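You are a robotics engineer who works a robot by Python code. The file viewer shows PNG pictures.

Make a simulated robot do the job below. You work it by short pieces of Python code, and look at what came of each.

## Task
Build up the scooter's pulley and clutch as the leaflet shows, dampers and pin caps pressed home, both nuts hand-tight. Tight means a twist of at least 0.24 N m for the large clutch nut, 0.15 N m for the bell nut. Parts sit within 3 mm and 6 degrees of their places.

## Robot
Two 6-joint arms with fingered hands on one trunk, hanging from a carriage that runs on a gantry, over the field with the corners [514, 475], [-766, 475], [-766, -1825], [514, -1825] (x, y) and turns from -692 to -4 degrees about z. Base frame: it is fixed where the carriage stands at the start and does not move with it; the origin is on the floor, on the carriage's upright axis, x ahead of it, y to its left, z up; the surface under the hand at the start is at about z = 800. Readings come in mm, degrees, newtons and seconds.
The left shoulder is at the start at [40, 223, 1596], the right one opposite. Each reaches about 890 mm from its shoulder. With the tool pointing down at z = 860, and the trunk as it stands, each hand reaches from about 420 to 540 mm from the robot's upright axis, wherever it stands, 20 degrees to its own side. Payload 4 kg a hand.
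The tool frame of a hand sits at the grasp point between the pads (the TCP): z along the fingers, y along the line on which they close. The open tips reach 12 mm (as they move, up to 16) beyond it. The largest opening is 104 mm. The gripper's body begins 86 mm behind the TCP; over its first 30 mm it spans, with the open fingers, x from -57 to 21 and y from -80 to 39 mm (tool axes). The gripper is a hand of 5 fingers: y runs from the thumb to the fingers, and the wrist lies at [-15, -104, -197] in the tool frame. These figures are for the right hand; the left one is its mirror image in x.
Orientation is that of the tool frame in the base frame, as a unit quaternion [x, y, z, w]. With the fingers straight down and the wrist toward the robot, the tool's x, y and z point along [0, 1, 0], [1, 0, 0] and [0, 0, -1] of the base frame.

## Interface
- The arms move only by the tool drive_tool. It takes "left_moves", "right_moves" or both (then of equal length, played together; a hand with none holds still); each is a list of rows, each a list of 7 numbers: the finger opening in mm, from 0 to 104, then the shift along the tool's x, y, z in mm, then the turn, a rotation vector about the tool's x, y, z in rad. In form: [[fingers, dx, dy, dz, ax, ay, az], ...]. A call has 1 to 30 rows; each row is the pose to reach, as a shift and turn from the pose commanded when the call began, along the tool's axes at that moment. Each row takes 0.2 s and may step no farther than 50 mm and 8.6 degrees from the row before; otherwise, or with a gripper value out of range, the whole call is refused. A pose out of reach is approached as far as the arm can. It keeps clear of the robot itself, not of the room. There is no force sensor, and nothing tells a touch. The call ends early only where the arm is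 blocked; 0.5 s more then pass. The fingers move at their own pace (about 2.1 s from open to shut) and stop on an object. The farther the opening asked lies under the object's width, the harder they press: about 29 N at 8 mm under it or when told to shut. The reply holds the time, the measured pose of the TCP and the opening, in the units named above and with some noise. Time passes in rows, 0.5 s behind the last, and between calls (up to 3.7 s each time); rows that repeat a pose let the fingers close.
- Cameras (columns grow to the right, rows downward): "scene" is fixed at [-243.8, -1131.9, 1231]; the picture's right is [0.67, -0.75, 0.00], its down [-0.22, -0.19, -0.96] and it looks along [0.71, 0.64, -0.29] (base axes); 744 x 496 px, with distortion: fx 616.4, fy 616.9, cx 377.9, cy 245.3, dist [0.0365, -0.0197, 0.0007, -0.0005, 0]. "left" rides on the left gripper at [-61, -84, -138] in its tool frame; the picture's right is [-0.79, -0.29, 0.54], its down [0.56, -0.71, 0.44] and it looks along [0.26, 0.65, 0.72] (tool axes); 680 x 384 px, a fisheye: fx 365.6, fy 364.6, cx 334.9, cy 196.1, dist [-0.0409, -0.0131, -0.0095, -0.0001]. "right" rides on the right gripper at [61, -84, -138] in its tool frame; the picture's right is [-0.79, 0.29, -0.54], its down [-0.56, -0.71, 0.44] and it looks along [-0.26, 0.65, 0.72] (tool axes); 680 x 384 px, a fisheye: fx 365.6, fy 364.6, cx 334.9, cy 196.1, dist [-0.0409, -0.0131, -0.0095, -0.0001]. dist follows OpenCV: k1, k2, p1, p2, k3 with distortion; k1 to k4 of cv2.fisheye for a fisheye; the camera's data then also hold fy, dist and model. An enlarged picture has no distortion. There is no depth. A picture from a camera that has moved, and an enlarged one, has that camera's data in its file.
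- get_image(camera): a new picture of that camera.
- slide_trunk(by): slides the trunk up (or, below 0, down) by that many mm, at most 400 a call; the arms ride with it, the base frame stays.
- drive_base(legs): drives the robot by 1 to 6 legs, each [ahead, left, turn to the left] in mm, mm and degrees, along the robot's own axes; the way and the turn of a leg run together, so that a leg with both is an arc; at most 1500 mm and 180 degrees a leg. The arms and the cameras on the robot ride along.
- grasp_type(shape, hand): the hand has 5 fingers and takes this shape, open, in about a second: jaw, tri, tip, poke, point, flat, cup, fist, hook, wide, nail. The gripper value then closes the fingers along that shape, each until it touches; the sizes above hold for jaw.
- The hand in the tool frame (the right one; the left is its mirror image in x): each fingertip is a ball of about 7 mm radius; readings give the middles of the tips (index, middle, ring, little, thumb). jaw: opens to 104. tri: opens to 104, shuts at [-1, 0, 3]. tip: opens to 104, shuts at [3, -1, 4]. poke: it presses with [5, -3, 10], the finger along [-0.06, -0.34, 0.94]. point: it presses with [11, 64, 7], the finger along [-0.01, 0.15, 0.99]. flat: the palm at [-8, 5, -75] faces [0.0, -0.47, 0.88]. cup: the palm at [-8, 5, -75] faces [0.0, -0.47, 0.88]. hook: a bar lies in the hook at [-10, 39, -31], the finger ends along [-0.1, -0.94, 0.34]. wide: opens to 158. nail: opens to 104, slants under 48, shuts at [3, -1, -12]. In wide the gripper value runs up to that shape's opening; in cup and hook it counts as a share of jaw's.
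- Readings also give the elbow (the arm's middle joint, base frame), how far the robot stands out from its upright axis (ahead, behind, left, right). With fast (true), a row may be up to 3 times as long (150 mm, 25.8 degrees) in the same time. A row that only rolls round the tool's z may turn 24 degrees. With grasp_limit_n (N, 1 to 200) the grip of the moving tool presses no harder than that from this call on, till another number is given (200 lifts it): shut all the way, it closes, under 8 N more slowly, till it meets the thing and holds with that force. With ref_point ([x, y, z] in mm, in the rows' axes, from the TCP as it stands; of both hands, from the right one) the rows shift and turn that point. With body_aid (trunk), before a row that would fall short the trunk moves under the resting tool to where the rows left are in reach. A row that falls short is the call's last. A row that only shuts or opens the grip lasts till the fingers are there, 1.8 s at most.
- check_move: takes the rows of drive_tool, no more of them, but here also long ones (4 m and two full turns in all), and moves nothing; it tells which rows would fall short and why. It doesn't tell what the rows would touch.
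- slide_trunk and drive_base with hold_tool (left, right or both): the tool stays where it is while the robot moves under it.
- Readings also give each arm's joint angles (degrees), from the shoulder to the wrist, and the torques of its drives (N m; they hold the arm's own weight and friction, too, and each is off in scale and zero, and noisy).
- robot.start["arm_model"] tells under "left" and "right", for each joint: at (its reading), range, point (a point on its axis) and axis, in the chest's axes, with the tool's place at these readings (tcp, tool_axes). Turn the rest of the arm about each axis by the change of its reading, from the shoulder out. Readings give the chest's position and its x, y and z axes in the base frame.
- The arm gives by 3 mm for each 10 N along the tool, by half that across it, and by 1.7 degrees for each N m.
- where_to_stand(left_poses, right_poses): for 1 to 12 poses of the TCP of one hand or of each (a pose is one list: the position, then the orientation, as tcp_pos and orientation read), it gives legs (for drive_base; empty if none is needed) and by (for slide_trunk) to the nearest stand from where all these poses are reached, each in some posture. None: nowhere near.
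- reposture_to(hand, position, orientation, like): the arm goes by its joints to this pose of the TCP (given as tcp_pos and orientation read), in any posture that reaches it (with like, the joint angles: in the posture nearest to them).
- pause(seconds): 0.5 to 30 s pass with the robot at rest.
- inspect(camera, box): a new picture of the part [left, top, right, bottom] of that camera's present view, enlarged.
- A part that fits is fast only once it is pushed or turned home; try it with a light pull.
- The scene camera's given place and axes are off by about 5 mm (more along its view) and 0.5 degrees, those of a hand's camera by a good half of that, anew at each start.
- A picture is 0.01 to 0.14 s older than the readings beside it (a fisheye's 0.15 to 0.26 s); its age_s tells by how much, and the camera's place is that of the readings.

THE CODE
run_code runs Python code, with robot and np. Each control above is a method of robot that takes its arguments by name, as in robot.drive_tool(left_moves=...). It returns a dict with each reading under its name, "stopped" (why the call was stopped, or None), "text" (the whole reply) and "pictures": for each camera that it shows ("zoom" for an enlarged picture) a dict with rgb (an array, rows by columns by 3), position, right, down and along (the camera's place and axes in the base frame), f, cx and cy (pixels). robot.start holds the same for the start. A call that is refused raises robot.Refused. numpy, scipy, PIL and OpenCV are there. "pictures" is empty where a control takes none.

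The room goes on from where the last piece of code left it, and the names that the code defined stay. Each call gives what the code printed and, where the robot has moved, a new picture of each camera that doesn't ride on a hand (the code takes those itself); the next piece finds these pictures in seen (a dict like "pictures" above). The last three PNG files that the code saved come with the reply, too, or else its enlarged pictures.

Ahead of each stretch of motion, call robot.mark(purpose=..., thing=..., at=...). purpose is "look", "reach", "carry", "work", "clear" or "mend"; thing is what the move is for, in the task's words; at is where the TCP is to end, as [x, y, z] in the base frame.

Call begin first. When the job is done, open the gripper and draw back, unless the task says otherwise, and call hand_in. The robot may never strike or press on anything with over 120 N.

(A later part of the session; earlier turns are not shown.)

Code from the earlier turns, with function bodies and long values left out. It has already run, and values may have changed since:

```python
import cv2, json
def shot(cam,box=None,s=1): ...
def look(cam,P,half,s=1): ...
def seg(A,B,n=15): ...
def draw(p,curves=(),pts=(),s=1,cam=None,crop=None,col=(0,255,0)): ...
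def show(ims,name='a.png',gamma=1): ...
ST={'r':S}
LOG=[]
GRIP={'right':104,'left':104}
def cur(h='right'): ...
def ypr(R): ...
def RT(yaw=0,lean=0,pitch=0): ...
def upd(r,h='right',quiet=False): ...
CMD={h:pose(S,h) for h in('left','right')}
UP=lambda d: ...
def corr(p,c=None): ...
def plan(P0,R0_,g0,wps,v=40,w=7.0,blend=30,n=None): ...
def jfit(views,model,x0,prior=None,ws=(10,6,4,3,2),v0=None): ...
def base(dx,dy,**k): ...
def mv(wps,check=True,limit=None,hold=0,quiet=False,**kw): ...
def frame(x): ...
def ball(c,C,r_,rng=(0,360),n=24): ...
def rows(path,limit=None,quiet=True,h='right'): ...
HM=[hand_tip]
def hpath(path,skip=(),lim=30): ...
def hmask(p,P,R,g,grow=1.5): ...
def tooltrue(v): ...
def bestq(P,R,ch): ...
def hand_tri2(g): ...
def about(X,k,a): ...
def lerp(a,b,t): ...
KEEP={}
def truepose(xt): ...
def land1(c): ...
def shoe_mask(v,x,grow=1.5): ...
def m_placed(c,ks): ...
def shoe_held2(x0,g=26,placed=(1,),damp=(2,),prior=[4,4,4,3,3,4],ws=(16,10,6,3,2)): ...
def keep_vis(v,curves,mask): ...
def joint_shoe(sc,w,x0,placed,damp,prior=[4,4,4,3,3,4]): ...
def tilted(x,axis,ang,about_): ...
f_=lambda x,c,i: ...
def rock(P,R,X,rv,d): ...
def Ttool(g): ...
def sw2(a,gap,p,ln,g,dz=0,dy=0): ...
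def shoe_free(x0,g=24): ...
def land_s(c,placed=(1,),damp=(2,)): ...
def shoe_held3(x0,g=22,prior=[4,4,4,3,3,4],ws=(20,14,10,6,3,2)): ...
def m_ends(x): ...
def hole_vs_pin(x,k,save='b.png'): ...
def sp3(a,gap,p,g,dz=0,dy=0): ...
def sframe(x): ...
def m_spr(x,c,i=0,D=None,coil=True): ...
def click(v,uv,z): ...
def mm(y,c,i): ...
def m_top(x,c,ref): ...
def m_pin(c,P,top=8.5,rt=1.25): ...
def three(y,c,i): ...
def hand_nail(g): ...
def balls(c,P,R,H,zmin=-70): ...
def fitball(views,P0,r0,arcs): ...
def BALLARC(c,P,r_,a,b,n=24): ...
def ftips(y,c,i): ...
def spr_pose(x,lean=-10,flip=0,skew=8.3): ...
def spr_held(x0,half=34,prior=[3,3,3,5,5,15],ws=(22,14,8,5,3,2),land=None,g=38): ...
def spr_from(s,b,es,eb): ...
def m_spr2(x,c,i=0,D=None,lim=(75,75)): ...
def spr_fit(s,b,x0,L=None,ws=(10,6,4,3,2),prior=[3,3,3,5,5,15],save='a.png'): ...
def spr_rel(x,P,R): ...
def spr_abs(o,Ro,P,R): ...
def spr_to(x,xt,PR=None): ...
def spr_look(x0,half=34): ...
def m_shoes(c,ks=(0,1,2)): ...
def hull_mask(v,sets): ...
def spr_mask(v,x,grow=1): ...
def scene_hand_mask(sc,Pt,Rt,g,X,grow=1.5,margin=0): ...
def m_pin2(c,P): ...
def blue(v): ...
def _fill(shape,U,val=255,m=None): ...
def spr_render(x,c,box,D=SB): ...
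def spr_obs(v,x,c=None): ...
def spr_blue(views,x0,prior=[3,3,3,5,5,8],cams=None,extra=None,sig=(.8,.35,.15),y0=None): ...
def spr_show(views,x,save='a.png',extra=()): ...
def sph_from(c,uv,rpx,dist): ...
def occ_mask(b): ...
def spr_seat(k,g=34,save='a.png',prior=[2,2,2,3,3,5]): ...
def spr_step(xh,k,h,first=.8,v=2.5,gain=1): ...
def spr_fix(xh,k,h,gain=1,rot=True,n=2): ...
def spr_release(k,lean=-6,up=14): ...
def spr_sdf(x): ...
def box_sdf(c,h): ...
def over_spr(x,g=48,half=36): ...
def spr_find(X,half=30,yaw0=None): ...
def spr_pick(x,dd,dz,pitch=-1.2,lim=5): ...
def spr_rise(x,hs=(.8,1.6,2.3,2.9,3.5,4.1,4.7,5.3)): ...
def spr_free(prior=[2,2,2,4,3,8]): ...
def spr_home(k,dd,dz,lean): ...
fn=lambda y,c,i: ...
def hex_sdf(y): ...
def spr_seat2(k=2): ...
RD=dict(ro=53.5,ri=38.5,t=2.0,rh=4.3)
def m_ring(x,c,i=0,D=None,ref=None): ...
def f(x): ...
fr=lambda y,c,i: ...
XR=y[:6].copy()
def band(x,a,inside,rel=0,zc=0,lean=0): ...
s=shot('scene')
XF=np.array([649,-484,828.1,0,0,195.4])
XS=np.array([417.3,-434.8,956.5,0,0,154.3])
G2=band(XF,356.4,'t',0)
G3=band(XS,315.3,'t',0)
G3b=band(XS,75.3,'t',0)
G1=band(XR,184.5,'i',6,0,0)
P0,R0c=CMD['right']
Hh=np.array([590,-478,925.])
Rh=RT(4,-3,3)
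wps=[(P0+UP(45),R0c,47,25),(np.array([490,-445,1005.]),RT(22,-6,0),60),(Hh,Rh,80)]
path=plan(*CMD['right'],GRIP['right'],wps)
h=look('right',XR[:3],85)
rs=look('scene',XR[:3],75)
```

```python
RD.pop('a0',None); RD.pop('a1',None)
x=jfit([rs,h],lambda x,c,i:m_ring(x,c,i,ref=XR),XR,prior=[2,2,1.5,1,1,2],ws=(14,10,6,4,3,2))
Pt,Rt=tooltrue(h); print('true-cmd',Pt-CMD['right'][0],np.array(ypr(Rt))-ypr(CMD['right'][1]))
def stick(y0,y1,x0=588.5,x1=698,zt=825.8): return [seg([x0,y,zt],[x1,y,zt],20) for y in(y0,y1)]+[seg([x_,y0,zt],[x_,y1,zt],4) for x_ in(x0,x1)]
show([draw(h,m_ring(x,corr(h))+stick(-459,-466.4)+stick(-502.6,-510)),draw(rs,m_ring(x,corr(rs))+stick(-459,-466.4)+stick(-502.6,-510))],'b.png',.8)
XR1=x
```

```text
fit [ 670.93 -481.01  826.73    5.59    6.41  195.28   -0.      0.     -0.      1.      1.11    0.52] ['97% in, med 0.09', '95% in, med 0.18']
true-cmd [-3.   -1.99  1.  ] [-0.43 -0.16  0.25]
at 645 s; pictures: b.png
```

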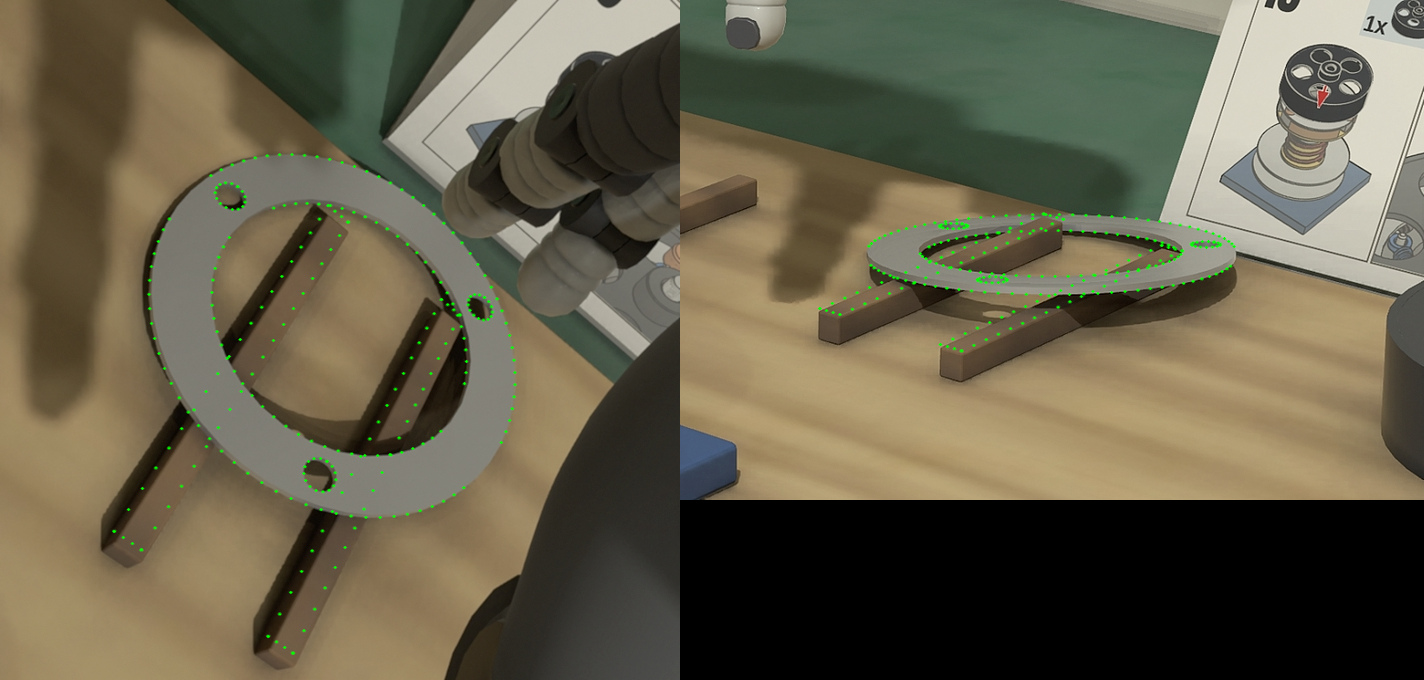

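```python
XR=XR1.copy(); OFF=np.array([-2.8,-1.8,1.0])
G1=band(XR,184.5,'i',5,0.3,0); Pg,Rg=G1
print(Pg,ypr(Rg),hpath([(Pg,Rg,g) for g in(28,20,14)],skip=('ring',)), hpath([(Pg+UP(e),Rg,28) for e in(0,3,6,9,12)]))
wps=[(Pg-OFF+UP(32),Rg,30,14),(Pg-OFF+UP(0.5),Rg,30,9)]
path=plan(*CMD['right'],GRIP['right'],wps,blend=12); print(len(path),hpath([(P+OFF,R,g) for P,R,g in path]))
```

```text
[ 624.75 -483.1   831.87] [ 3.35 -6.04 10.97] {'board': 0.7, 'mat': 13.8, 'stick1': 0.2, 'stick2': 2.0} {'board': 0.7, 'mat': 13.8, 'stick1': 0.2, 'stick2': 2.0, 'ring': -7.1}
11 {'board': 1.1, 'mat': 14.2, 'stick1': 0.5, 'stick2': 2.1, 'ring': -7.1}
at 645 s; pictures: none, as the robot has not moved
```

```python
G1=band(XR,185.5,'i',5,0.3,0); Pg,Rg=G1
print(hpath([(Pg,Rg,g) for g in(30,20,14)],skip=('ring',)))
wps=[(Pg-OFF+UP(32),Rg,30,14),(Pg-OFF+UP(0.8),Rg,30,9)]
r=mv(wps,blend=12,limit=14)
def ringfit(x0,g,prior=(1,1,1,1,1,1),ws=(10,6,4,3,2),half=72,pic='a.png'):
    x0=np.array(x0,float); RD.pop('a0',None); RD.pop('a1',None)
    sc=look('scene',x0[:3],half-10); b=look('right',x0[:3],half+8); b['vp']=np.zeros(6); P,R=cur()
    b['mask']=hmask(b,P,R,g,1); sc['mask']=scene_hand_mask(sc,P+OFF,R,g,x0[:3],2,60)
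    x=jfit([sc,b],lambda x,c,i:m_ring(x,c,i,ref=x0),x0,prior=prior,ws=ws); Pt,Rt=tooltrue(b); print('true-cmd',Pt-CMD['right'][0],np.array(ypr(Rt))-ypr(CMD['right'][1]))
    TT=np.array(ST['r']['right_fingertips'])@Rt.T+Pt; T2=TT-Rt@[.3,-1.9,-.3]; C,A,pt=frame(x)
    for k,nm in((0,'index'),(1,'middle'),(4,'thumb')):
        d=TT[k]-C; print('  ',nm,'r %.1f z %.1f'%(np.linalg.norm(d-A*(d@A)),d@A+1),TT[k])
    show([draw(sc,m_ring(x,corr(sc))+[ball(corr(sc),TT[k],7) for k in(0,1,4)]),draw(b,m_ring(x,corr(b))+[ball(corr(b),T2[k],7) for k in(0,1,4)])],pic,.75)
    return x,Pt,Rt,sc,b
x,Pt,Rt,sc,b=ringfit(XR,30,prior=(.5,.5,.3,.3,.3,.5))
```

```text
{'board': 0.6, 'mat': 13.7, 'stick1': 0.2, 'stick2': 1.4}
t=650.0  [ 627.9 -481.   830.6] ypr [ 4.29 -6.1  11.29] | -cmd [ 0.3   1.1  -1.16] [-0.17  0.21 -0.04] w 29.7 q [ 15   8   0  60   7 -49 -11] cz 1472.1
fit [ 671.03 -480.99  826.69    5.57    6.42  195.26   -0.01    0.      0.      1.21    2.17   -0.11] ['52% in, med 0.11', '52% in, med 0.24']
true-cmd [-3.42 -2.6   1.64] [-0.38 -0.31  0.48]
   index r 26.6 z -3.0 [ 644.57 -476.81  824.71]
   middle r 27.6 z -3.2 [ 645.94 -493.28  826.3 ]
   thumb r 70.2 z 2.4 [ 601.62 -486.55  835.49]
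at 650 s; pictures: scene, a.png
```

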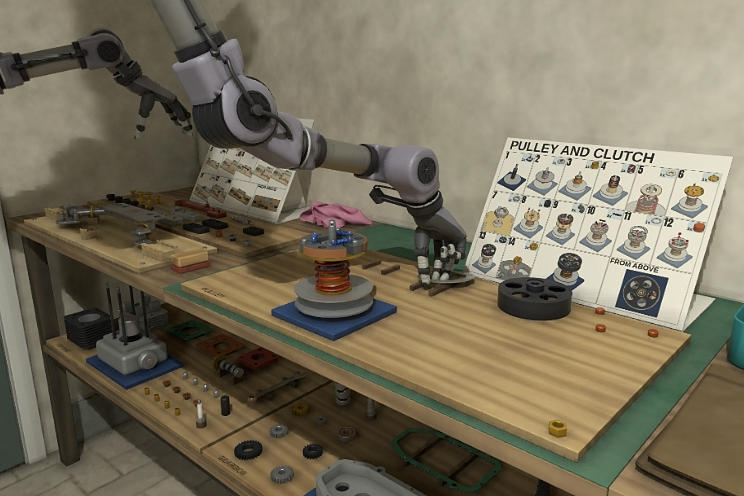

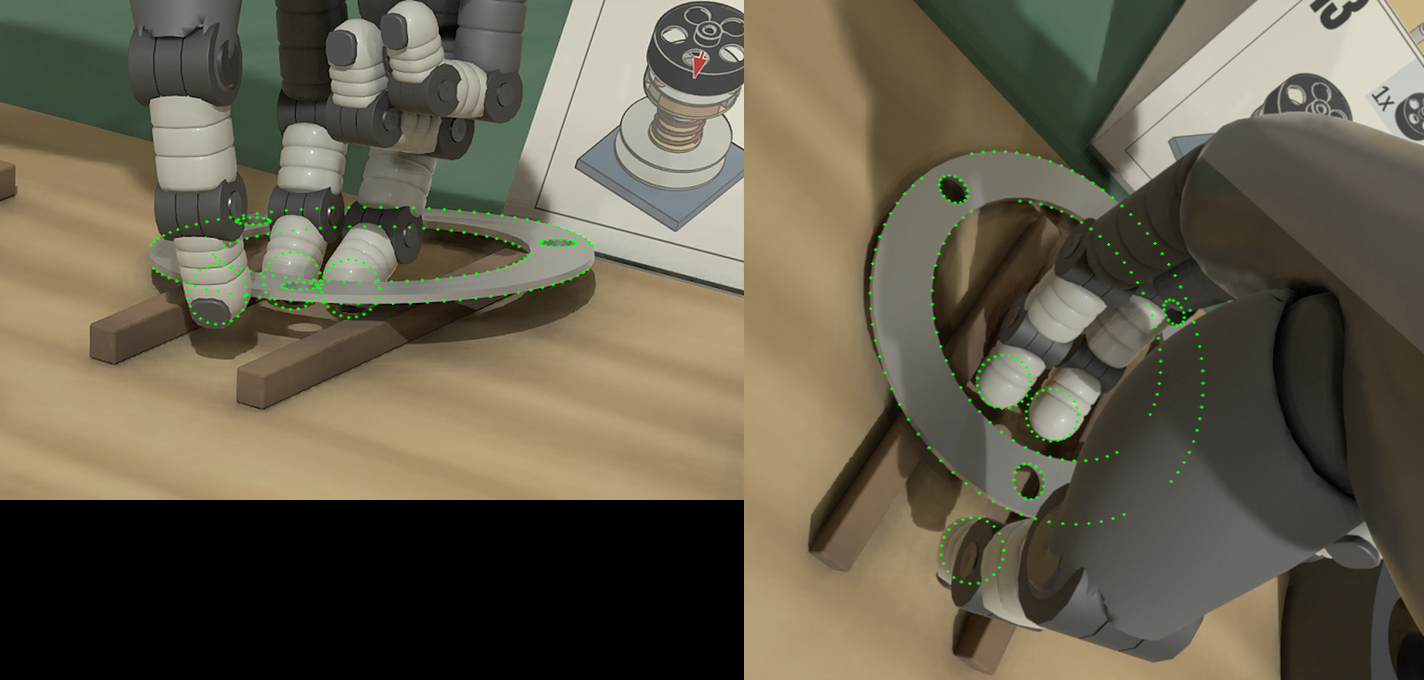

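```python
OFF=np.array([-3.3,-2.4,1.3]); P,R=CMD['right']; Pc=P+np.array([1.2,0.3,-0.2])
r=rows([(Pc,R,20),(Pc,R,0),(Pc,R,0)],limit=14,quiet=False); print(np.array(r['right_fingertips'])[[0,1,4]])
x,Pt,Rt,sc,b=ringfit(XR,14,prior=(2,2,2,3,3,3))
```

```text
t=651.9  [ 629.9 -481.1  832.2] ypr [ 4.29 -6.18 11.21] | -cmd [1.1  0.7  0.64] [-0.25  0.12 -0.02] w 7.5 q [ 16   8   0  60   7 -49 -11] cz 1472.1
[[  6.7   9.    2.8]
 [-10.3   9.5   1.6]
 [ -0.9  -6.9   2.2]]
fit [ 670.87 -480.28  826.84    6.2     7.93  196.34   -0.      0.      0.      0.45    0.41    0.25] ['11% in, med 1.04', '20% in, med 0.67']
true-cmd [-0.82 -0.69  1.65] [-0.17 -0.21  0.01]
   index r 35.5 z -0.9 [ 635.66 -475.55  828.04]
   middle r 35.2 z -0.1 [ 637.95 -492.2   830.9 ]
   thumb r 50.4 z 0.7 [ 620.92 -484.14  832.48]
at 652 s; pictures: scene, a.png
```

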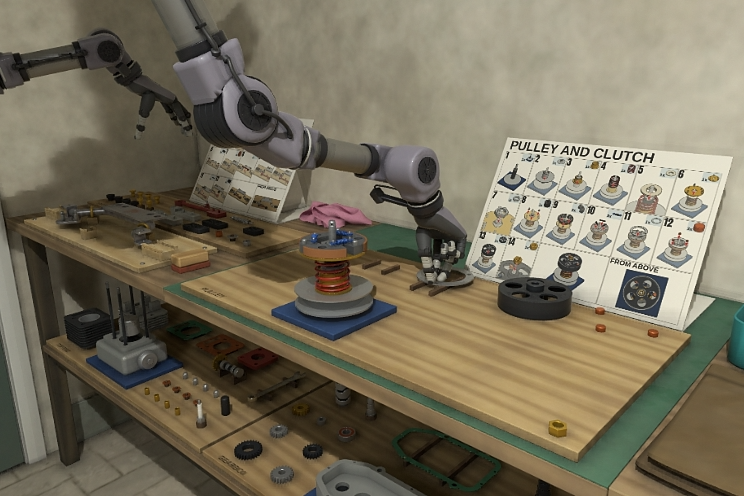

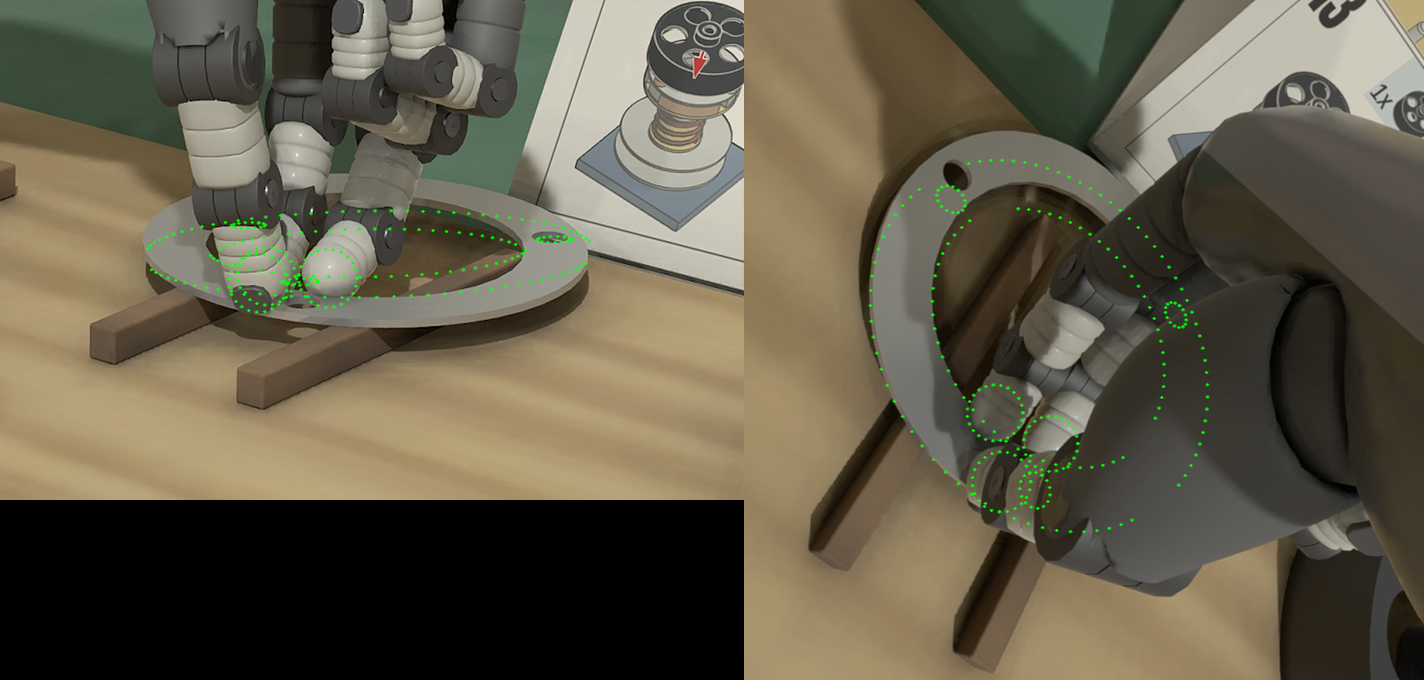

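```python
best=[]
for x0 in([669,-481,827.5,0,0,195.3],[668,-481,829,-1,-2,195.3]):
    x,Pt,Rt,sc,b=ringfit(x0,8,prior=(4,4,3,4,4,4),ws=(20,14,10,6,4,3,2))
print(ST['r']['right_joint torques']); print(LOG[-2]['right_joint torques'])
show([sc,b],'b.png',.75)
```

```text
fit [ 671.56 -478.7   827.51    0.41    0.11  197.29   -0.01    0.     -0.      0.98    1.43    0.56] ['54% in, med 0.10', '40% in, med 0.29']
true-cmd [-1.82 -2.4   1.47] [-0.27 -0.4   0.26]
   index r 36.9 z 1.0 [ 634.65 -477.29  827.8 ]
   middle r 37.9 z 3.9 [ 636.93 -493.94  830.71]
   thumb r 52.2 z 5.4 [ 619.91 -485.85  832.33]
fit [ 671.35 -478.86  827.62    0.41    0.11  197.29   -0.01    0.     -0.      1.06    1.59    0.36] ['54% in, med 0.11', '41% in, med 0.25']
true-cmd [-2.04 -2.56  1.65] [-0.28 -0.42  0.28]
   index r 37.0 z 1.1 [ 634.42 -477.46  827.98]
   middle r 37.9 z 4.0 [ 636.7  -494.1   830.89]
   thumb r 52.2 z 5.5 [ 619.68 -486.01  832.51]
[12.91, 3.72, -0.16, 6.74, -0.84, 0.26, -0.15]
[13.55, 3.19, -0.2, 7.4, -0.97, 0.56, -0.01]
at 652 s; pictures: a.png, b.png
```

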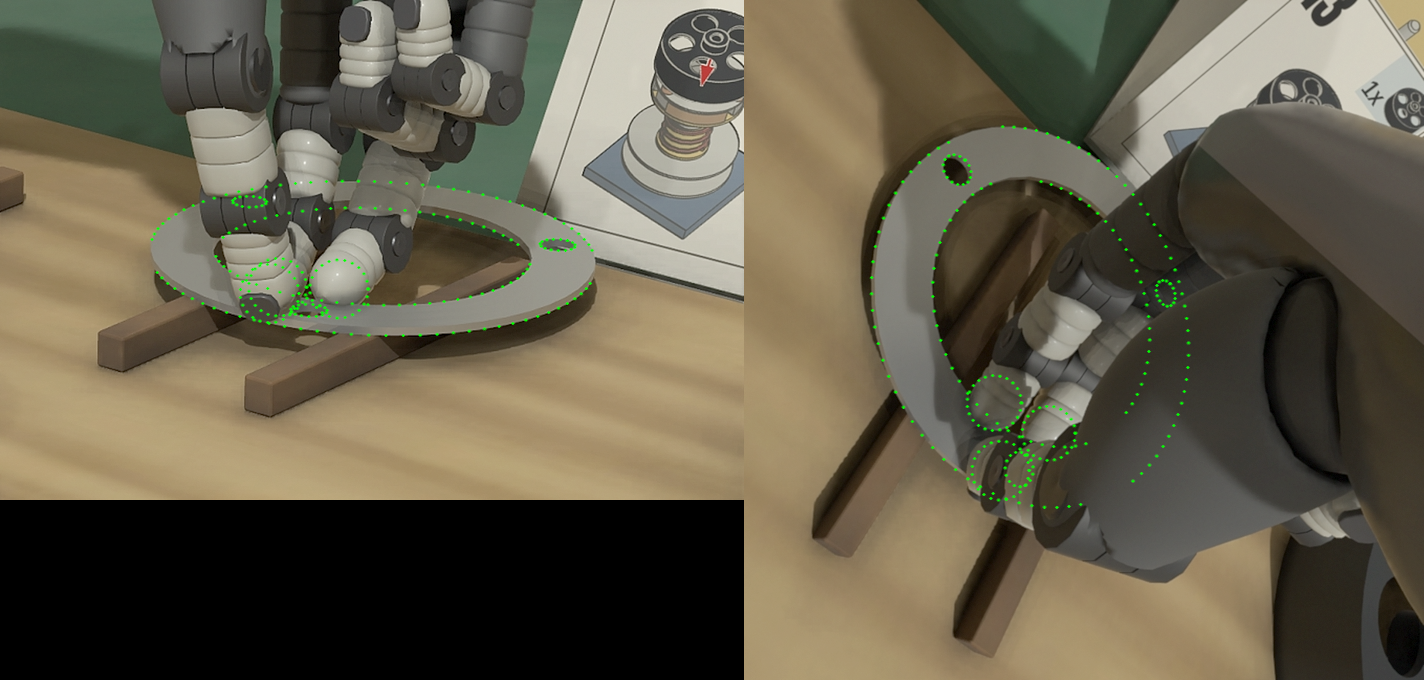

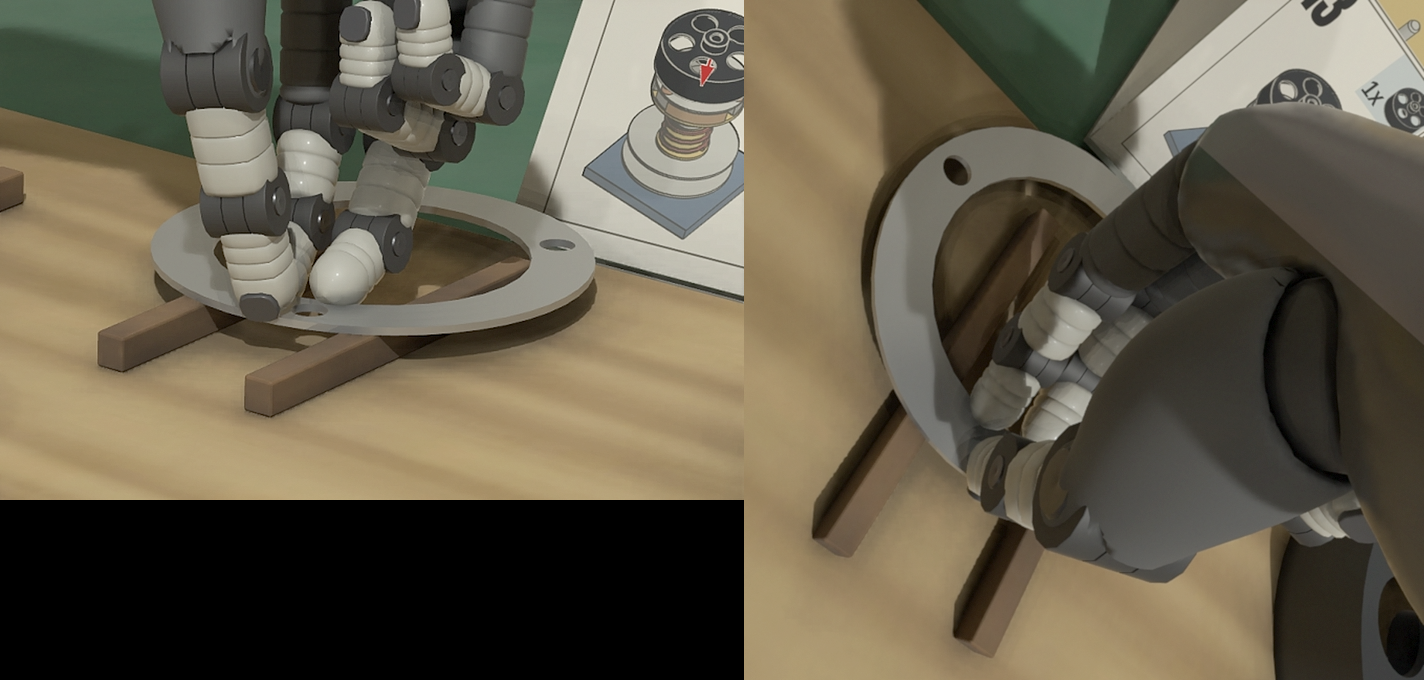

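```python
XR=np.array([671.4,-478.8,827.5,0.4,0.1,197.3]); OFF=np.array([-2.0,-2.4,1.5])
P,R=CMD['right']; d=np.array([-24,-3,0.])
robot.mark(purpose='mend',thing='retainer ring',at=[float(v) for v in P+d])
r=rows([(P+d*s,R,0) for s in(.08,.25,.45,.65,.85,.97,1)],quiet=False); print(np.array(r['right_fingertips'])[[0,1,4]],r['right_joint torques'])
x,Pt,Rt,sc,b=ringfit(XR+np.r_[d,0,0,0],8,prior=(4,4,3,4,4,4),ws=(20,14,10,6,4,3,2))
```

```text
t=653.7  [ 607.4 -486.3  834.8] ypr [ 4.31 -6.11 10.97] | -cmd [ 2.6  -1.5   3.24] [-0.16 -0.11 -0.02] w 4.4 q [ 11   9   0  66   8 -51 -10] cz 1472.1
[[  5.9   8.2   2.4]
 [-10.1   5.7   1.9]
 [ -1.   -0.6   0.1]] [9.52, 3.58, -0.06, 5.4, -0.73, -0.15, -0.18]
fit [ 649.53 -490.5   826.97   -0.05   -0.46  193.96    0.      0.      0.      1.41    0.28    0.35] ['52% in, med 0.18', '32% in, med 0.24']
true-cmd [ 1.24 -2.03  3.3 ] [-0.17 -0.28 -0.17]
   index r 37.7 z 4.3 [ 613.1  -480.7   830.33]
   middle r 37.8 z 7.1 [ 612.23 -496.66  833.  ]
   thumb r 44.1 z 9.0 [ 605.53 -487.88  834.98]
at 654 s; pictures: scene, a.png
```

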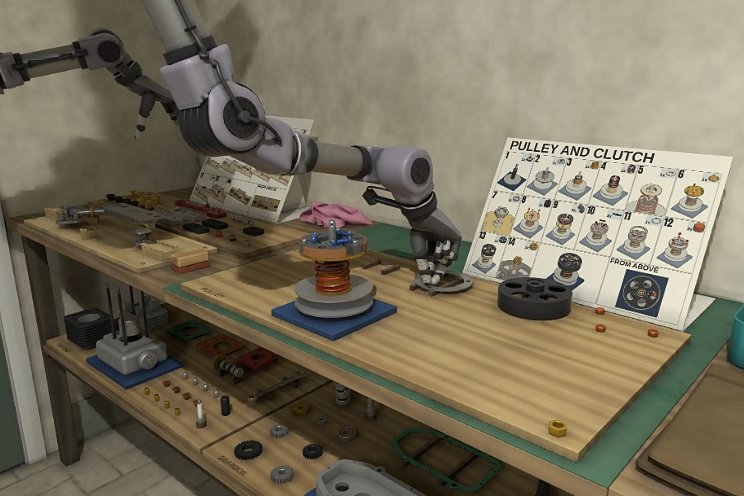

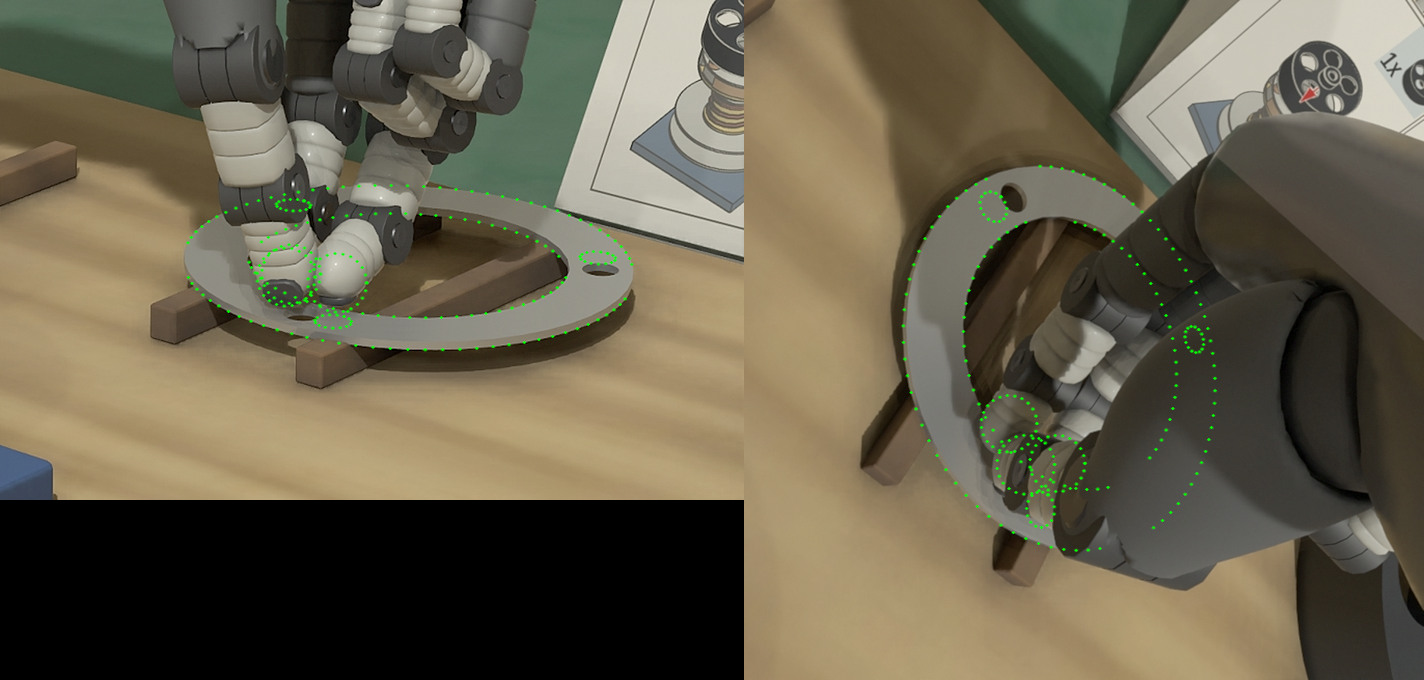

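```python
x,Pt,Rt,sc,b=ringfit([649.5,-490.5,827.2,0,0,184],4,prior=(4,4,3,4,4,4),ws=(14,10,6,4,3,2)); XR=x.copy()
print([k for k in LOG[-1].keys()])
for L in LOG[-75:]:
    T=np.array(L['right_fingertips'])
    if T[0,2]<-5: print(L.get('time',L.get('t')),L['right_opening'] if 'right_opening' in L else [v for k,v in L.items() if 'right' in k and ('open' in k or 'width' in k or 'grip' in k)],T[0],T[4])
show([KEEP['sp3_s'],KEEP['sp3_h']],'b.png',.7)
```

```text
fit [ 648.93 -490.83  827.21   -0.03   -0.47  183.85   -0.      0.      0.      1.53    0.53   -0.  ] ['63% in, med 0.16', '37% in, med 0.22']
true-cmd [ 0.73 -2.24  3.54] [-0.28 -0.26 -0.15]
   index r 37.7 z 4.3 [ 612.59 -480.92  830.57]
   middle r 37.7 z 7.1 [ 611.69 -496.88  833.23]
   thumb r 44.0 z 9.0 [ 605.02 -488.09  835.22]
['stopped', 'text', 'clock', 'left_tcp_pos', 'left_orientation', 'left_grip_width', 'left_shape', 'left_fingertips', 'left_joint angles', 'left_joint torques', 'left_elbow', 'right_tcp_pos', 'right_orientation', 'right_grip_width', 'right_shape', 'right_fingertips', 'right_joint angles', 'right_joint torques', 'right_elbow', "right joints allow a turn about the tool's z of", 'trunk travel left (down, up)', 'robot x, y, heading', 'stands out', 'chest position', 'chest axes']
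None [47.6] [  8.4  29.7 -12.5] [  0.4 -31.7 -13. ]
None [47.8] [  8.4  29.7 -12.5] [  0.4 -31.7 -13. ]
None [47.6] [  9.4  28.9 -12. ] [  0.4 -31.7 -13. ]
None [37.7] [  7.5  23.8 -11.5] [ -0.7 -26.2 -13.1]
None [31.9] [  8.   22.2 -11.1] [ -0.5 -25.2 -13.2]
None [31.9] [  8.   22.2 -11.1] [ -0.5 -25.2 -13.2]
None [31.8] [  8.   22.2 -11.1] [ -0.5 -25.2 -13.2]
None [31.6] [  8.   22.2 -11.1] [  0.5 -25.6 -11.2]
None [31.6] [  8.   22.2 -11.1] [  0.5 -25.6 -11.2]
None [31.6] [  8.   22.2 -11.1] [  0.3 -25.4 -13.6]
None [31.5] [  6.9  21.3 -11.3] [  0.1 -25.6 -12.7]
None [48.8] [  8.5  29.4 -11.3] [  0.  -31.8 -12.8]
None [48.8] [  8.5  29.4 -11.3] [  0.  -31.8 -12.8]
None [48.8] [  8.5  29.4 -11.3] [  0.  -31.8 -12.8]
None [48.0] [  8.6  29.4 -12.2] [  0.  -31.8 -12.8]
None [36.2] [  7.7  23.6 -12.4] [  0.2 -25.4 -13. ]
None [13.8] [  7.4   9.1 -11.5] [  1.9 -15.6 -13.5]
None [48.8] [  9.   29.5 -10.8] [ -0.4 -31.5 -12.9]
None [36.6] [  8.2  23.9 -10.7] [  1.6 -26.3 -12.7]
None [33.3] [  8.3  21.9 -11.9] [  0.4 -24.8 -12.9]
None [33.3] [  8.3  21.9 -11.9] [  0.4 -24.8 -12.9]
None [31.0] [  8.3  21.9 -11.1] [  0.4 -24.8 -12.9]
None [31.0] [  8.3  21.9 -11.1] [  0.4 -24.8 -12.9]
None [31.0] [  8.3  21.9 -11.1] [  0.4 -24.8 -12.9]
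None [31.0] [  8.3  21.9 -11.1] [  0.4 -24.8 -12.9]
None [48.9] [  8.6  29.5 -10.9] [  0.6 -31.1 -13.5]
None [48.9] [  8.6  29.5 -10.9] [  0.6 -31.1 -13.5]
None [48.7] [  8.8  29.5 -11.3] [ -0.1 -31.4 -13. ]
None [37.0] [  8.   23.9 -11.8] [  0.4 -25.4 -12.9]
None [7.8] [  7.    7.3 -12. ] [  1.2 -13.6 -13. ]
None [49.4] [  9.2  29.8 -11. ] [ -0.2 -32.5 -12.5]
None [48.6] [  9.2  31.6 -10.5] [ -0.7 -31.2 -12.6]
None [48.6] [  9.2  31.6 -10.5] [ -0.7 -31.2 -12.6]
None [34.7] [  8.   22.7 -11.9] [ -0.6 -26.2 -12.4]
None [33.5] [  8.2  23.4 -11.2] [ -0.6 -26.2 -12.4]
None [33.4] [  8.2  23.4 -11.2] [ -0.6 -26.2 -12.4]
None [33.4] [  8.2  23.4 -11.2] [ -0.6 -26.2 -12.4]
None [33.4] [  8.2  23.4 -11.2] [ -0.6 -26.2 -12.4]
None [33.4] [  8.2  23.4 -11.2] [ -0.6 -26.2 -12.4]
None [33.4] [  8.2  23.4 -11.2] [ -0.6 -26.2 -12.4]
None [47.0] [  9.3  29.1 -11.3] [  1.4 -32.5 -13. ]
at 654 s; pictures: a.png, b.png
```

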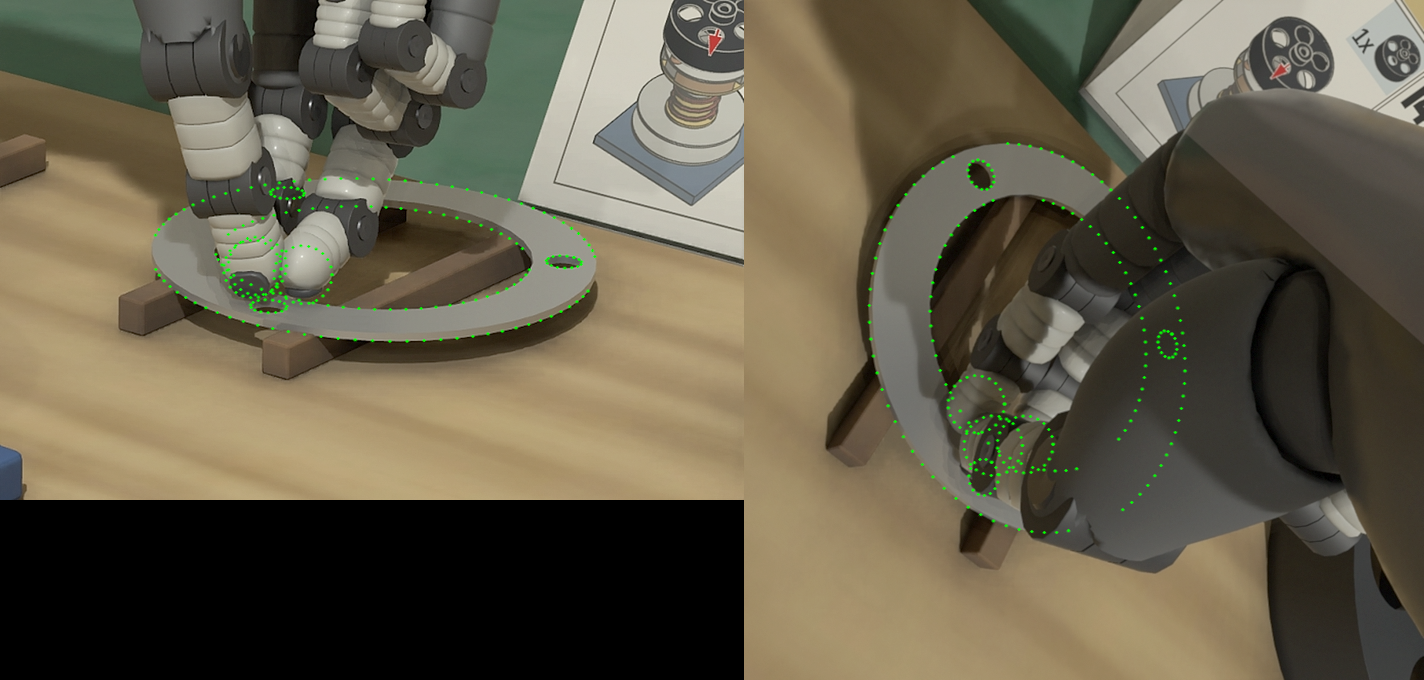

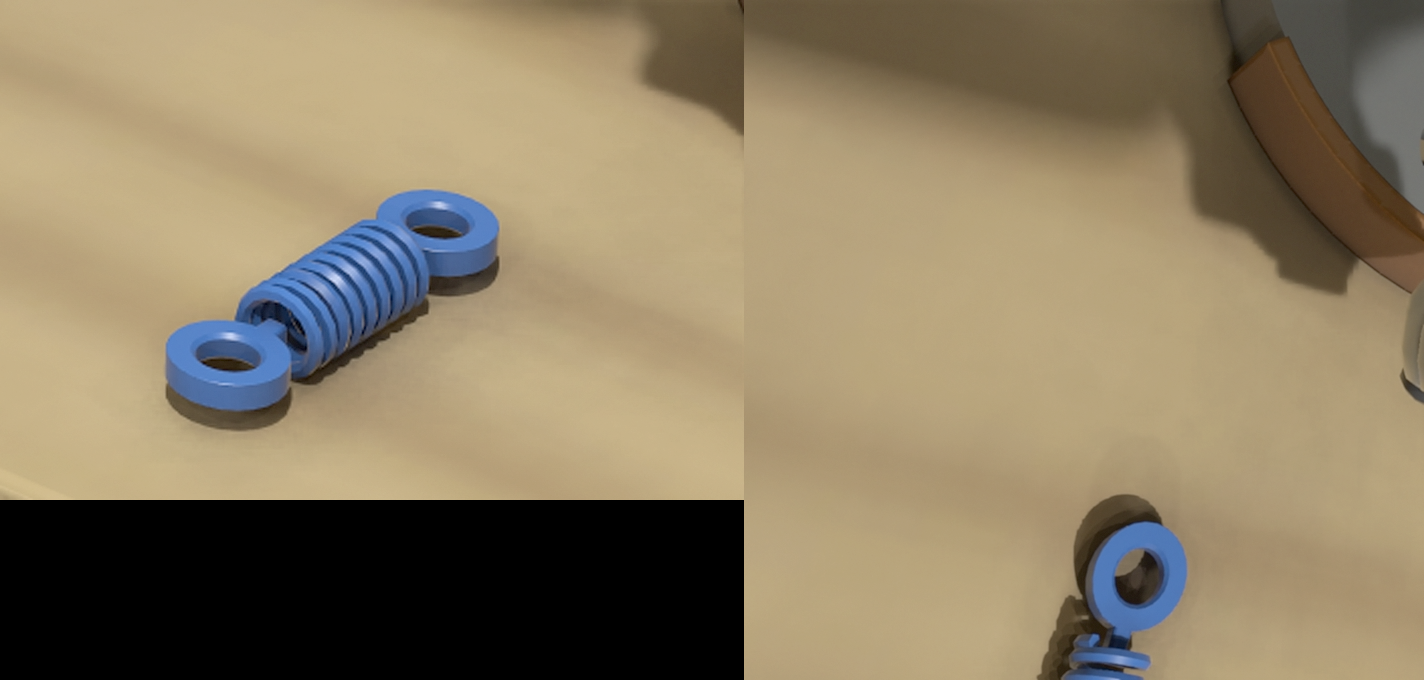

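```python
z1=look('scene',[609,-490,833],18); z2=look('right',[609,-486,833],22); z2['vp']=b['vp']
TT=np.array(ST['r']['right_fingertips'])@Rt.T+Pt
show([z1,draw(z1,m_ring(XR,corr(z1))+[ball(corr(z1),TT[k],7) for k in(0,1,4)])],'a.png',.7); show([z2],'b.png',.6)
print(ST['r']['text'][:1500])
```

```text
clock: 653.7
left_tcp_pos: [520.5, 240.4, 1053.9]
left_orientation: [0.768, 0.64, 0.0, 0.0]
left_grip_width: 103.6
left_shape: jaw
left_fingertips: [[-11.9, 58.4, 3.5], [10.0, 59.2, 4.0], [30.9, 59.0, 0.6], [55.1, 54.5, -17.9], [0.6, -58.9, 1.0]]
left_joint angles: [-17.6, 37.3, 0.0, 126.6, 28.6, -65.9, 12.4]
left_joint torques: [5.12, 8.99, 0.67, 6.82, -1.0, 0.8, -0.02]
left_elbow: [103.3, 311.9, 1202.5]
right_tcp_pos: [607.4, -486.3, 834.8]
right_orientation: [0.672, 0.732, -0.106, -0.026]
right_grip_width: 4.4
right_shape: tri
right_fingertips: [[5.9, 8.2, 2.4], [-10.1, 5.7, 1.9], [-26.6, -4.3, -64.9], [-43.2, -7.2, -71.0], [-1.0, -0.6, 0.1]]
right_joint angles: [10.8, 9.1, 0.0, 66.2, 7.6, -50.8, -10.1]
right_joint torques: [9.52, 3.58, -0.06, 5.4, -0.73, -0.15, -0.18]
right_elbow: [251.5, -396.5, 1142.2]
right joints allow a turn about the tool's z of: [90.0, -60.0]
trunk travel left (down, up): [-645.0, 155.0]
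robot x, y, heading: [120.8, -120.4, -0.3]
stands out: [548.0, 94.0, 509.0, 414.0]
chest position: [120.2, -118.7, 1472.1]
chest axes: [[1.0, -0.0032, 0.0004], [0.0032, 1.0, -0.0002], [-0.0004, 0.0002, 1.0]]
at 654 s; pictures: a.png, b.png
```

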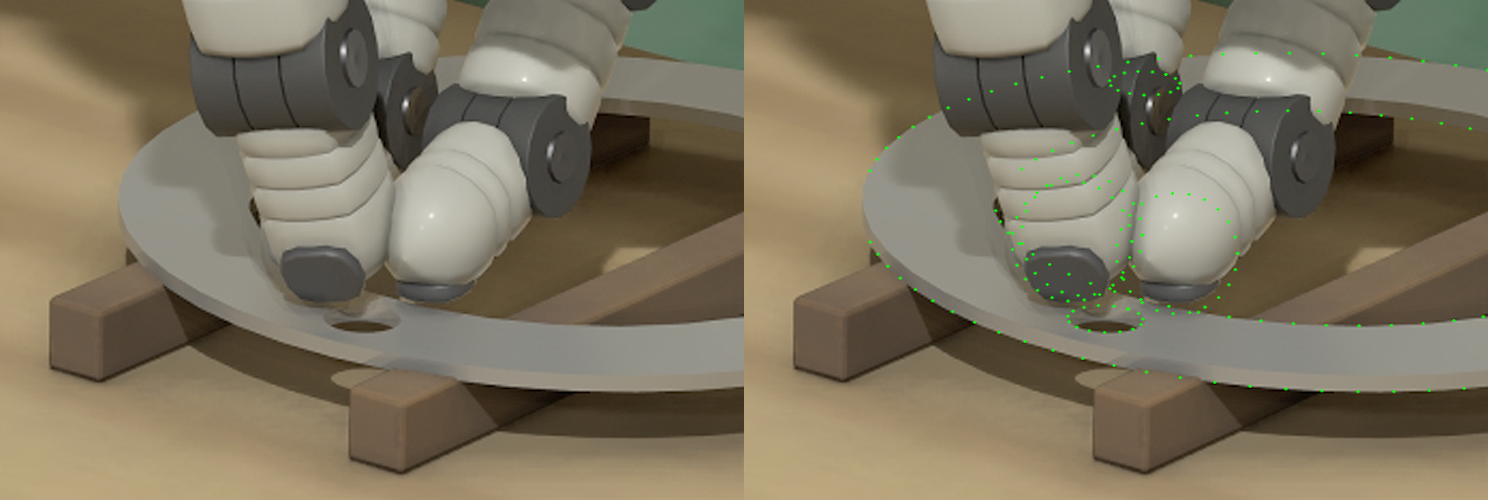

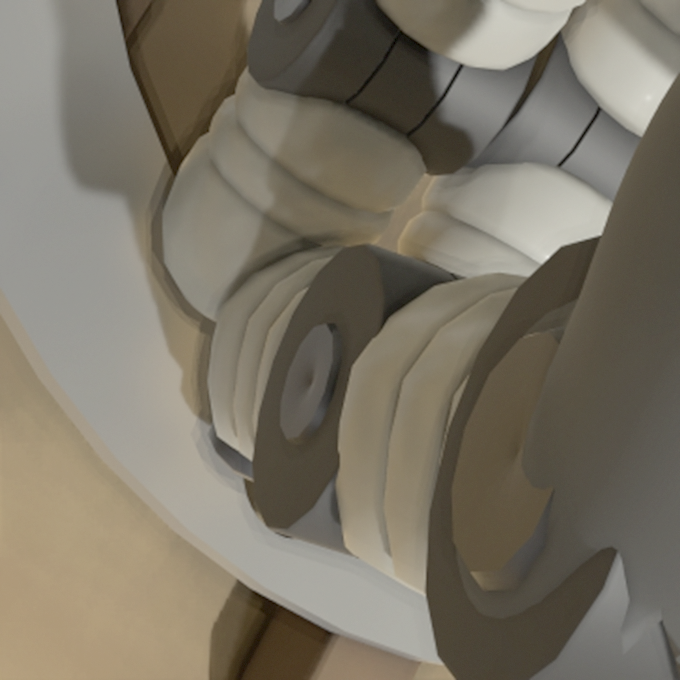

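```python
D=[(L['right_grip_width'],*np.array(L['right_fingertips'])[[0,1,4]].ravel()) for L in LOG if L.get('right_shape')=='tri']
D=np.array(D)
for lo,hi in((0,6),(6,10),(10,14),(14,18),(18,24),(24,32),(32,42)):
    m=(D[:,0]>=lo)&(D[:,0]<hi)
    if m.any(): print(lo,hi,m.sum(),np.round(np.median(D[m],0),1))
XF=XR.copy(); XF[3:5]=0
for a in(352,354,356,358):
    P,R=band(XF,a,'t',0,.6); print(a,P,ypr(R),hpath([(P,R,g) for g in(26,18,12)],skip=('ring',)))
    XS=np.array([417.3,-434.8,956.2,0,0,154.3])
    for wa in(274.3,34.3):
        P,R=band(XS,wa+a-303.85,'t',0,.6); print('    seat',P,ypr(R),hpath([(P,R,g) for g in(12,20)],skip=('ring',),lim=9),bestq(P,R,(120.2,-118.7,1472))[0])
```

```text
0 6 13 [  0.1   5.9   4.5   3.6 -10.2   4.5   3.   -1.   -5.    1.6]
6 10 1 [  7.5   6.7   9.    2.8 -10.3   9.5   1.6  -0.9  -6.9   2.2]
14 18 4 [ 15.3   7.   14.9   3.4 -10.2  15.    4.1   0.4 -16.    2.7]
18 24 23 [ 22.7   7.   17.5   3.8  -9.8  18.8   3.2  -0.8 -20.8   2.8]
24 32 47 [ 27.2   7.2  20.    4.  -10.2  20.8   3.9   0.3 -22.4   3.1]
32 42 15 [ 37.4   8.1  25.8   4.  -10.   25.6   3.9   0.  -28.3   2.9]
352 [ 695.02 -496.3   827.91] [-8.  0.  0.] {'board': 1.7, 'mat': 14.8, 'stick1': 19.9, 'stick2': -0.9}
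    seat [ 454.7  -462.29  956.9 ] [-37.55   0.     0.  ] {'spindle': 3.2, 'plate': 8.1, 'cnut': 6.9, 'dp1': 5.2, 's1': 0.7, 'b1': 1.4} 25
    seat [ 422.41 -388.67  956.9 ] [82.45  0.    0.  ] {'spindle': 3.2, 'plate': 8.2, 'cnut': 7.0, 'dp2': 5.2, 's2': 0.7, 'b2': 1.7} 25
354 [ 695.18 -494.69  827.91] [-6.  0.  0.] {'board': 1.7, 'mat': 14.8, 'stick1': 17.9, 'stick2': -0.0}
    seat [ 455.63 -460.96  956.9 ] [-35.55   0.     0.  ] {'spindle': 3.1, 'plate': 8.2, 'cnut': 6.9, 'dp1': 5.3, 's1': 0.7, 'b1': 0.5} 26
    seat [ 420.79 -388.52  956.9 ] [84.45  0.    0.  ] {'spindle': 3.2, 'plate': 8.3, 'cnut': 7.0, 'dp2': 5.3, 's2': 0.7, 'b2': 0.7} 26
356 [ 695.29 -493.07  827.91] [-4.  0.  0.] {'board': 1.7, 'mat': 14.8, 'stick1': 15.9, 'stick2': 0.5}
    seat [ 456.52 -459.61  956.9 ] [-33.55   0.     0.  ] {'spindle': 3.1, 'plate': 8.3, 'cnut': 6.9, 'dp1': 5.4, 's1': 0.7, 'b1': -0.4} 26
    seat [ 419.17 -388.43  956.9 ] [86.45  0.    0.  ] {'spindle': 3.2, 'plate': 8.4, 'cnut': 7.0, 'dp2': 5.4, 's2': 0.7, 'b2': -0.2} 26
358 [ 695.34 -491.45  827.91] [-2.  0.  0.] {'board': 1.7, 'mat': 14.8, 'stick1': 13.9, 'stick2': 0.9}
    seat [ 457.36 -458.23  956.9 ] [-31.55   0.     0.  ] {'spindle': 3.1, 'plate': 8.5, 'cnut': 6.9, 'dp1': 5.6, 's1': 0.2, 'b1': -1.3} 27
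    seat [ 417.56 -388.39  956.9 ] [88.45  0.    0.  ] {'spindle': 3.2, 'plate': 8.6, 'cnut': 7.0, 'dp2': 5.6, 's2': 0.7, 'b2': -1.1} 25
at 654 s; pictures: none, as the robot has not moved
```

```python
OFF=np.array([-3.0,-2.2,1.5]); P,R=CMD['right']; Pm=cur()[0]
G2=band(XF,354.3,'t',0,0); Pg,Rg=G2
robot.mark(purpose='reach',thing='retainer ring',at=[float(v) for v in Pg])
p0=[(P+np.array([2,-1,3.]),R,4),(P+np.array([5,-1.5,5.5]),R,6),(P+np.array([8,-1.5,9]),R,10)]
rest=plan(*p0[-1],[(P+np.array([14,-2,24.]),R,18,12),(Pg-OFF+np.array([-4,1,28]),Rg,26,32),(Pg-OFF+np.array([0,.5,9]),Rg,26,9)],blend=12)
print(len(rest),hpath([(a+OFF,b_,g) for a,b_,g in rest],skip=('ring',)),[round(p[0][2]) for p in rest])
r=rows(p0+rest,limit=7,quiet=False)
def tipsvis(Pt,Rt):
    T=np.array(ST['r']['right_fingertips']); T[:,2]-=2.2; return T@Rt.T+Pt
def ringfit(x0,g,prior=(1,1,1,1,1,1),ws=(10,6,4,3,2),half=72,pic='a.png',land=None):
    x0=np.array(x0,float); RD.pop('a0',None); RD.pop('a1',None)
    sc=look('scene',x0[:3],half-10); b=look('right',x0[:3],half+8); b['vp']=np.zeros(6); P,R=cur()
    b['mask']=hmask(b,P,R,g,1); sc['mask']=scene_hand_mask(sc,P+OFF,R,g,x0[:3],2,60)
    mdl=(lambda x,c,i:m_ring(x,c,i,ref=x0)) if land is None else (lambda x,c,i:m_ring(x,c,i,ref=x0)+land(c))
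    x=jfit([sc,b],mdl,x0,prior=prior,ws=ws); Pt,Rt=tooltrue(b); print('true-cmd',Pt-CMD['right'][0],np.array(ypr(Rt))-ypr(CMD['right'][1]))
    TT=tipsvis(Pt,Rt); C,A,pt=frame(x)
    for k,nm in((0,'index'),(1,'middle'),(4,'thumb')):
        d=TT[k]-C; print('  ',nm,'r %.1f z %.1f'%(np.linalg.norm(d-A*(d@A)),d@A+1),TT[k])
    show([draw(v,mdl(x,corr(v),i)+[ball(corr(v),TT[k],7) for k in(0,1,4)]) for i,v in enumerate((sc,b))],pic,.75)
    return x,Pt,Rt,sc,b
x,Pt,Rt,sc,b=ringfit(XF,26,prior=(2,2,1,1,1,3),ws=(14,10,6,4,3,2))
z1=look('scene',Pt+UP(-3),22); TT=tipsvis(Pt,Rt); show([z1,draw(z1,m_ring(x,corr(z1))+[ball(corr(z1),TT[k],7) for k in(0,1,4)])],'b.png',.7)
```

```text
8 {'board': 10.1, 'mat': 23.2, 'stick1': 15.5, 'stick2': 5.6} [846, 855, 855, 854, 848, 839, 835, 835]
t=656.3  [ 699.4 -492.1  834.7] ypr [-6.    0.07  0.25] | -cmd [ 1.2  -0.35 -0.11] [ 0.09  0.24 -0.3 ] w 25.1 q [ 25   9   0  43  10 -32  -2] cz 1472.1
fit [ 648.66 -490.88  827.26   -0.01   -0.5   183.86   -0.      0.     -0.      1.2     0.64    0.41] ['92% in, med 0.18', '38% in, med 0.29']
true-cmd [-2.25 -1.48  0.13] [-0.37 -0.23  0.34]
   index r 67.9 z 6.5 [ 716.52 -487.88  832.79]
   middle r 67.5 z 6.2 [ 714.55 -505.47  832.36]
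   thumb r 26.0 z 8.3 [ 674.61 -490.55  834.57]
at 656 s; pictures: scene, a.png, b.png
```

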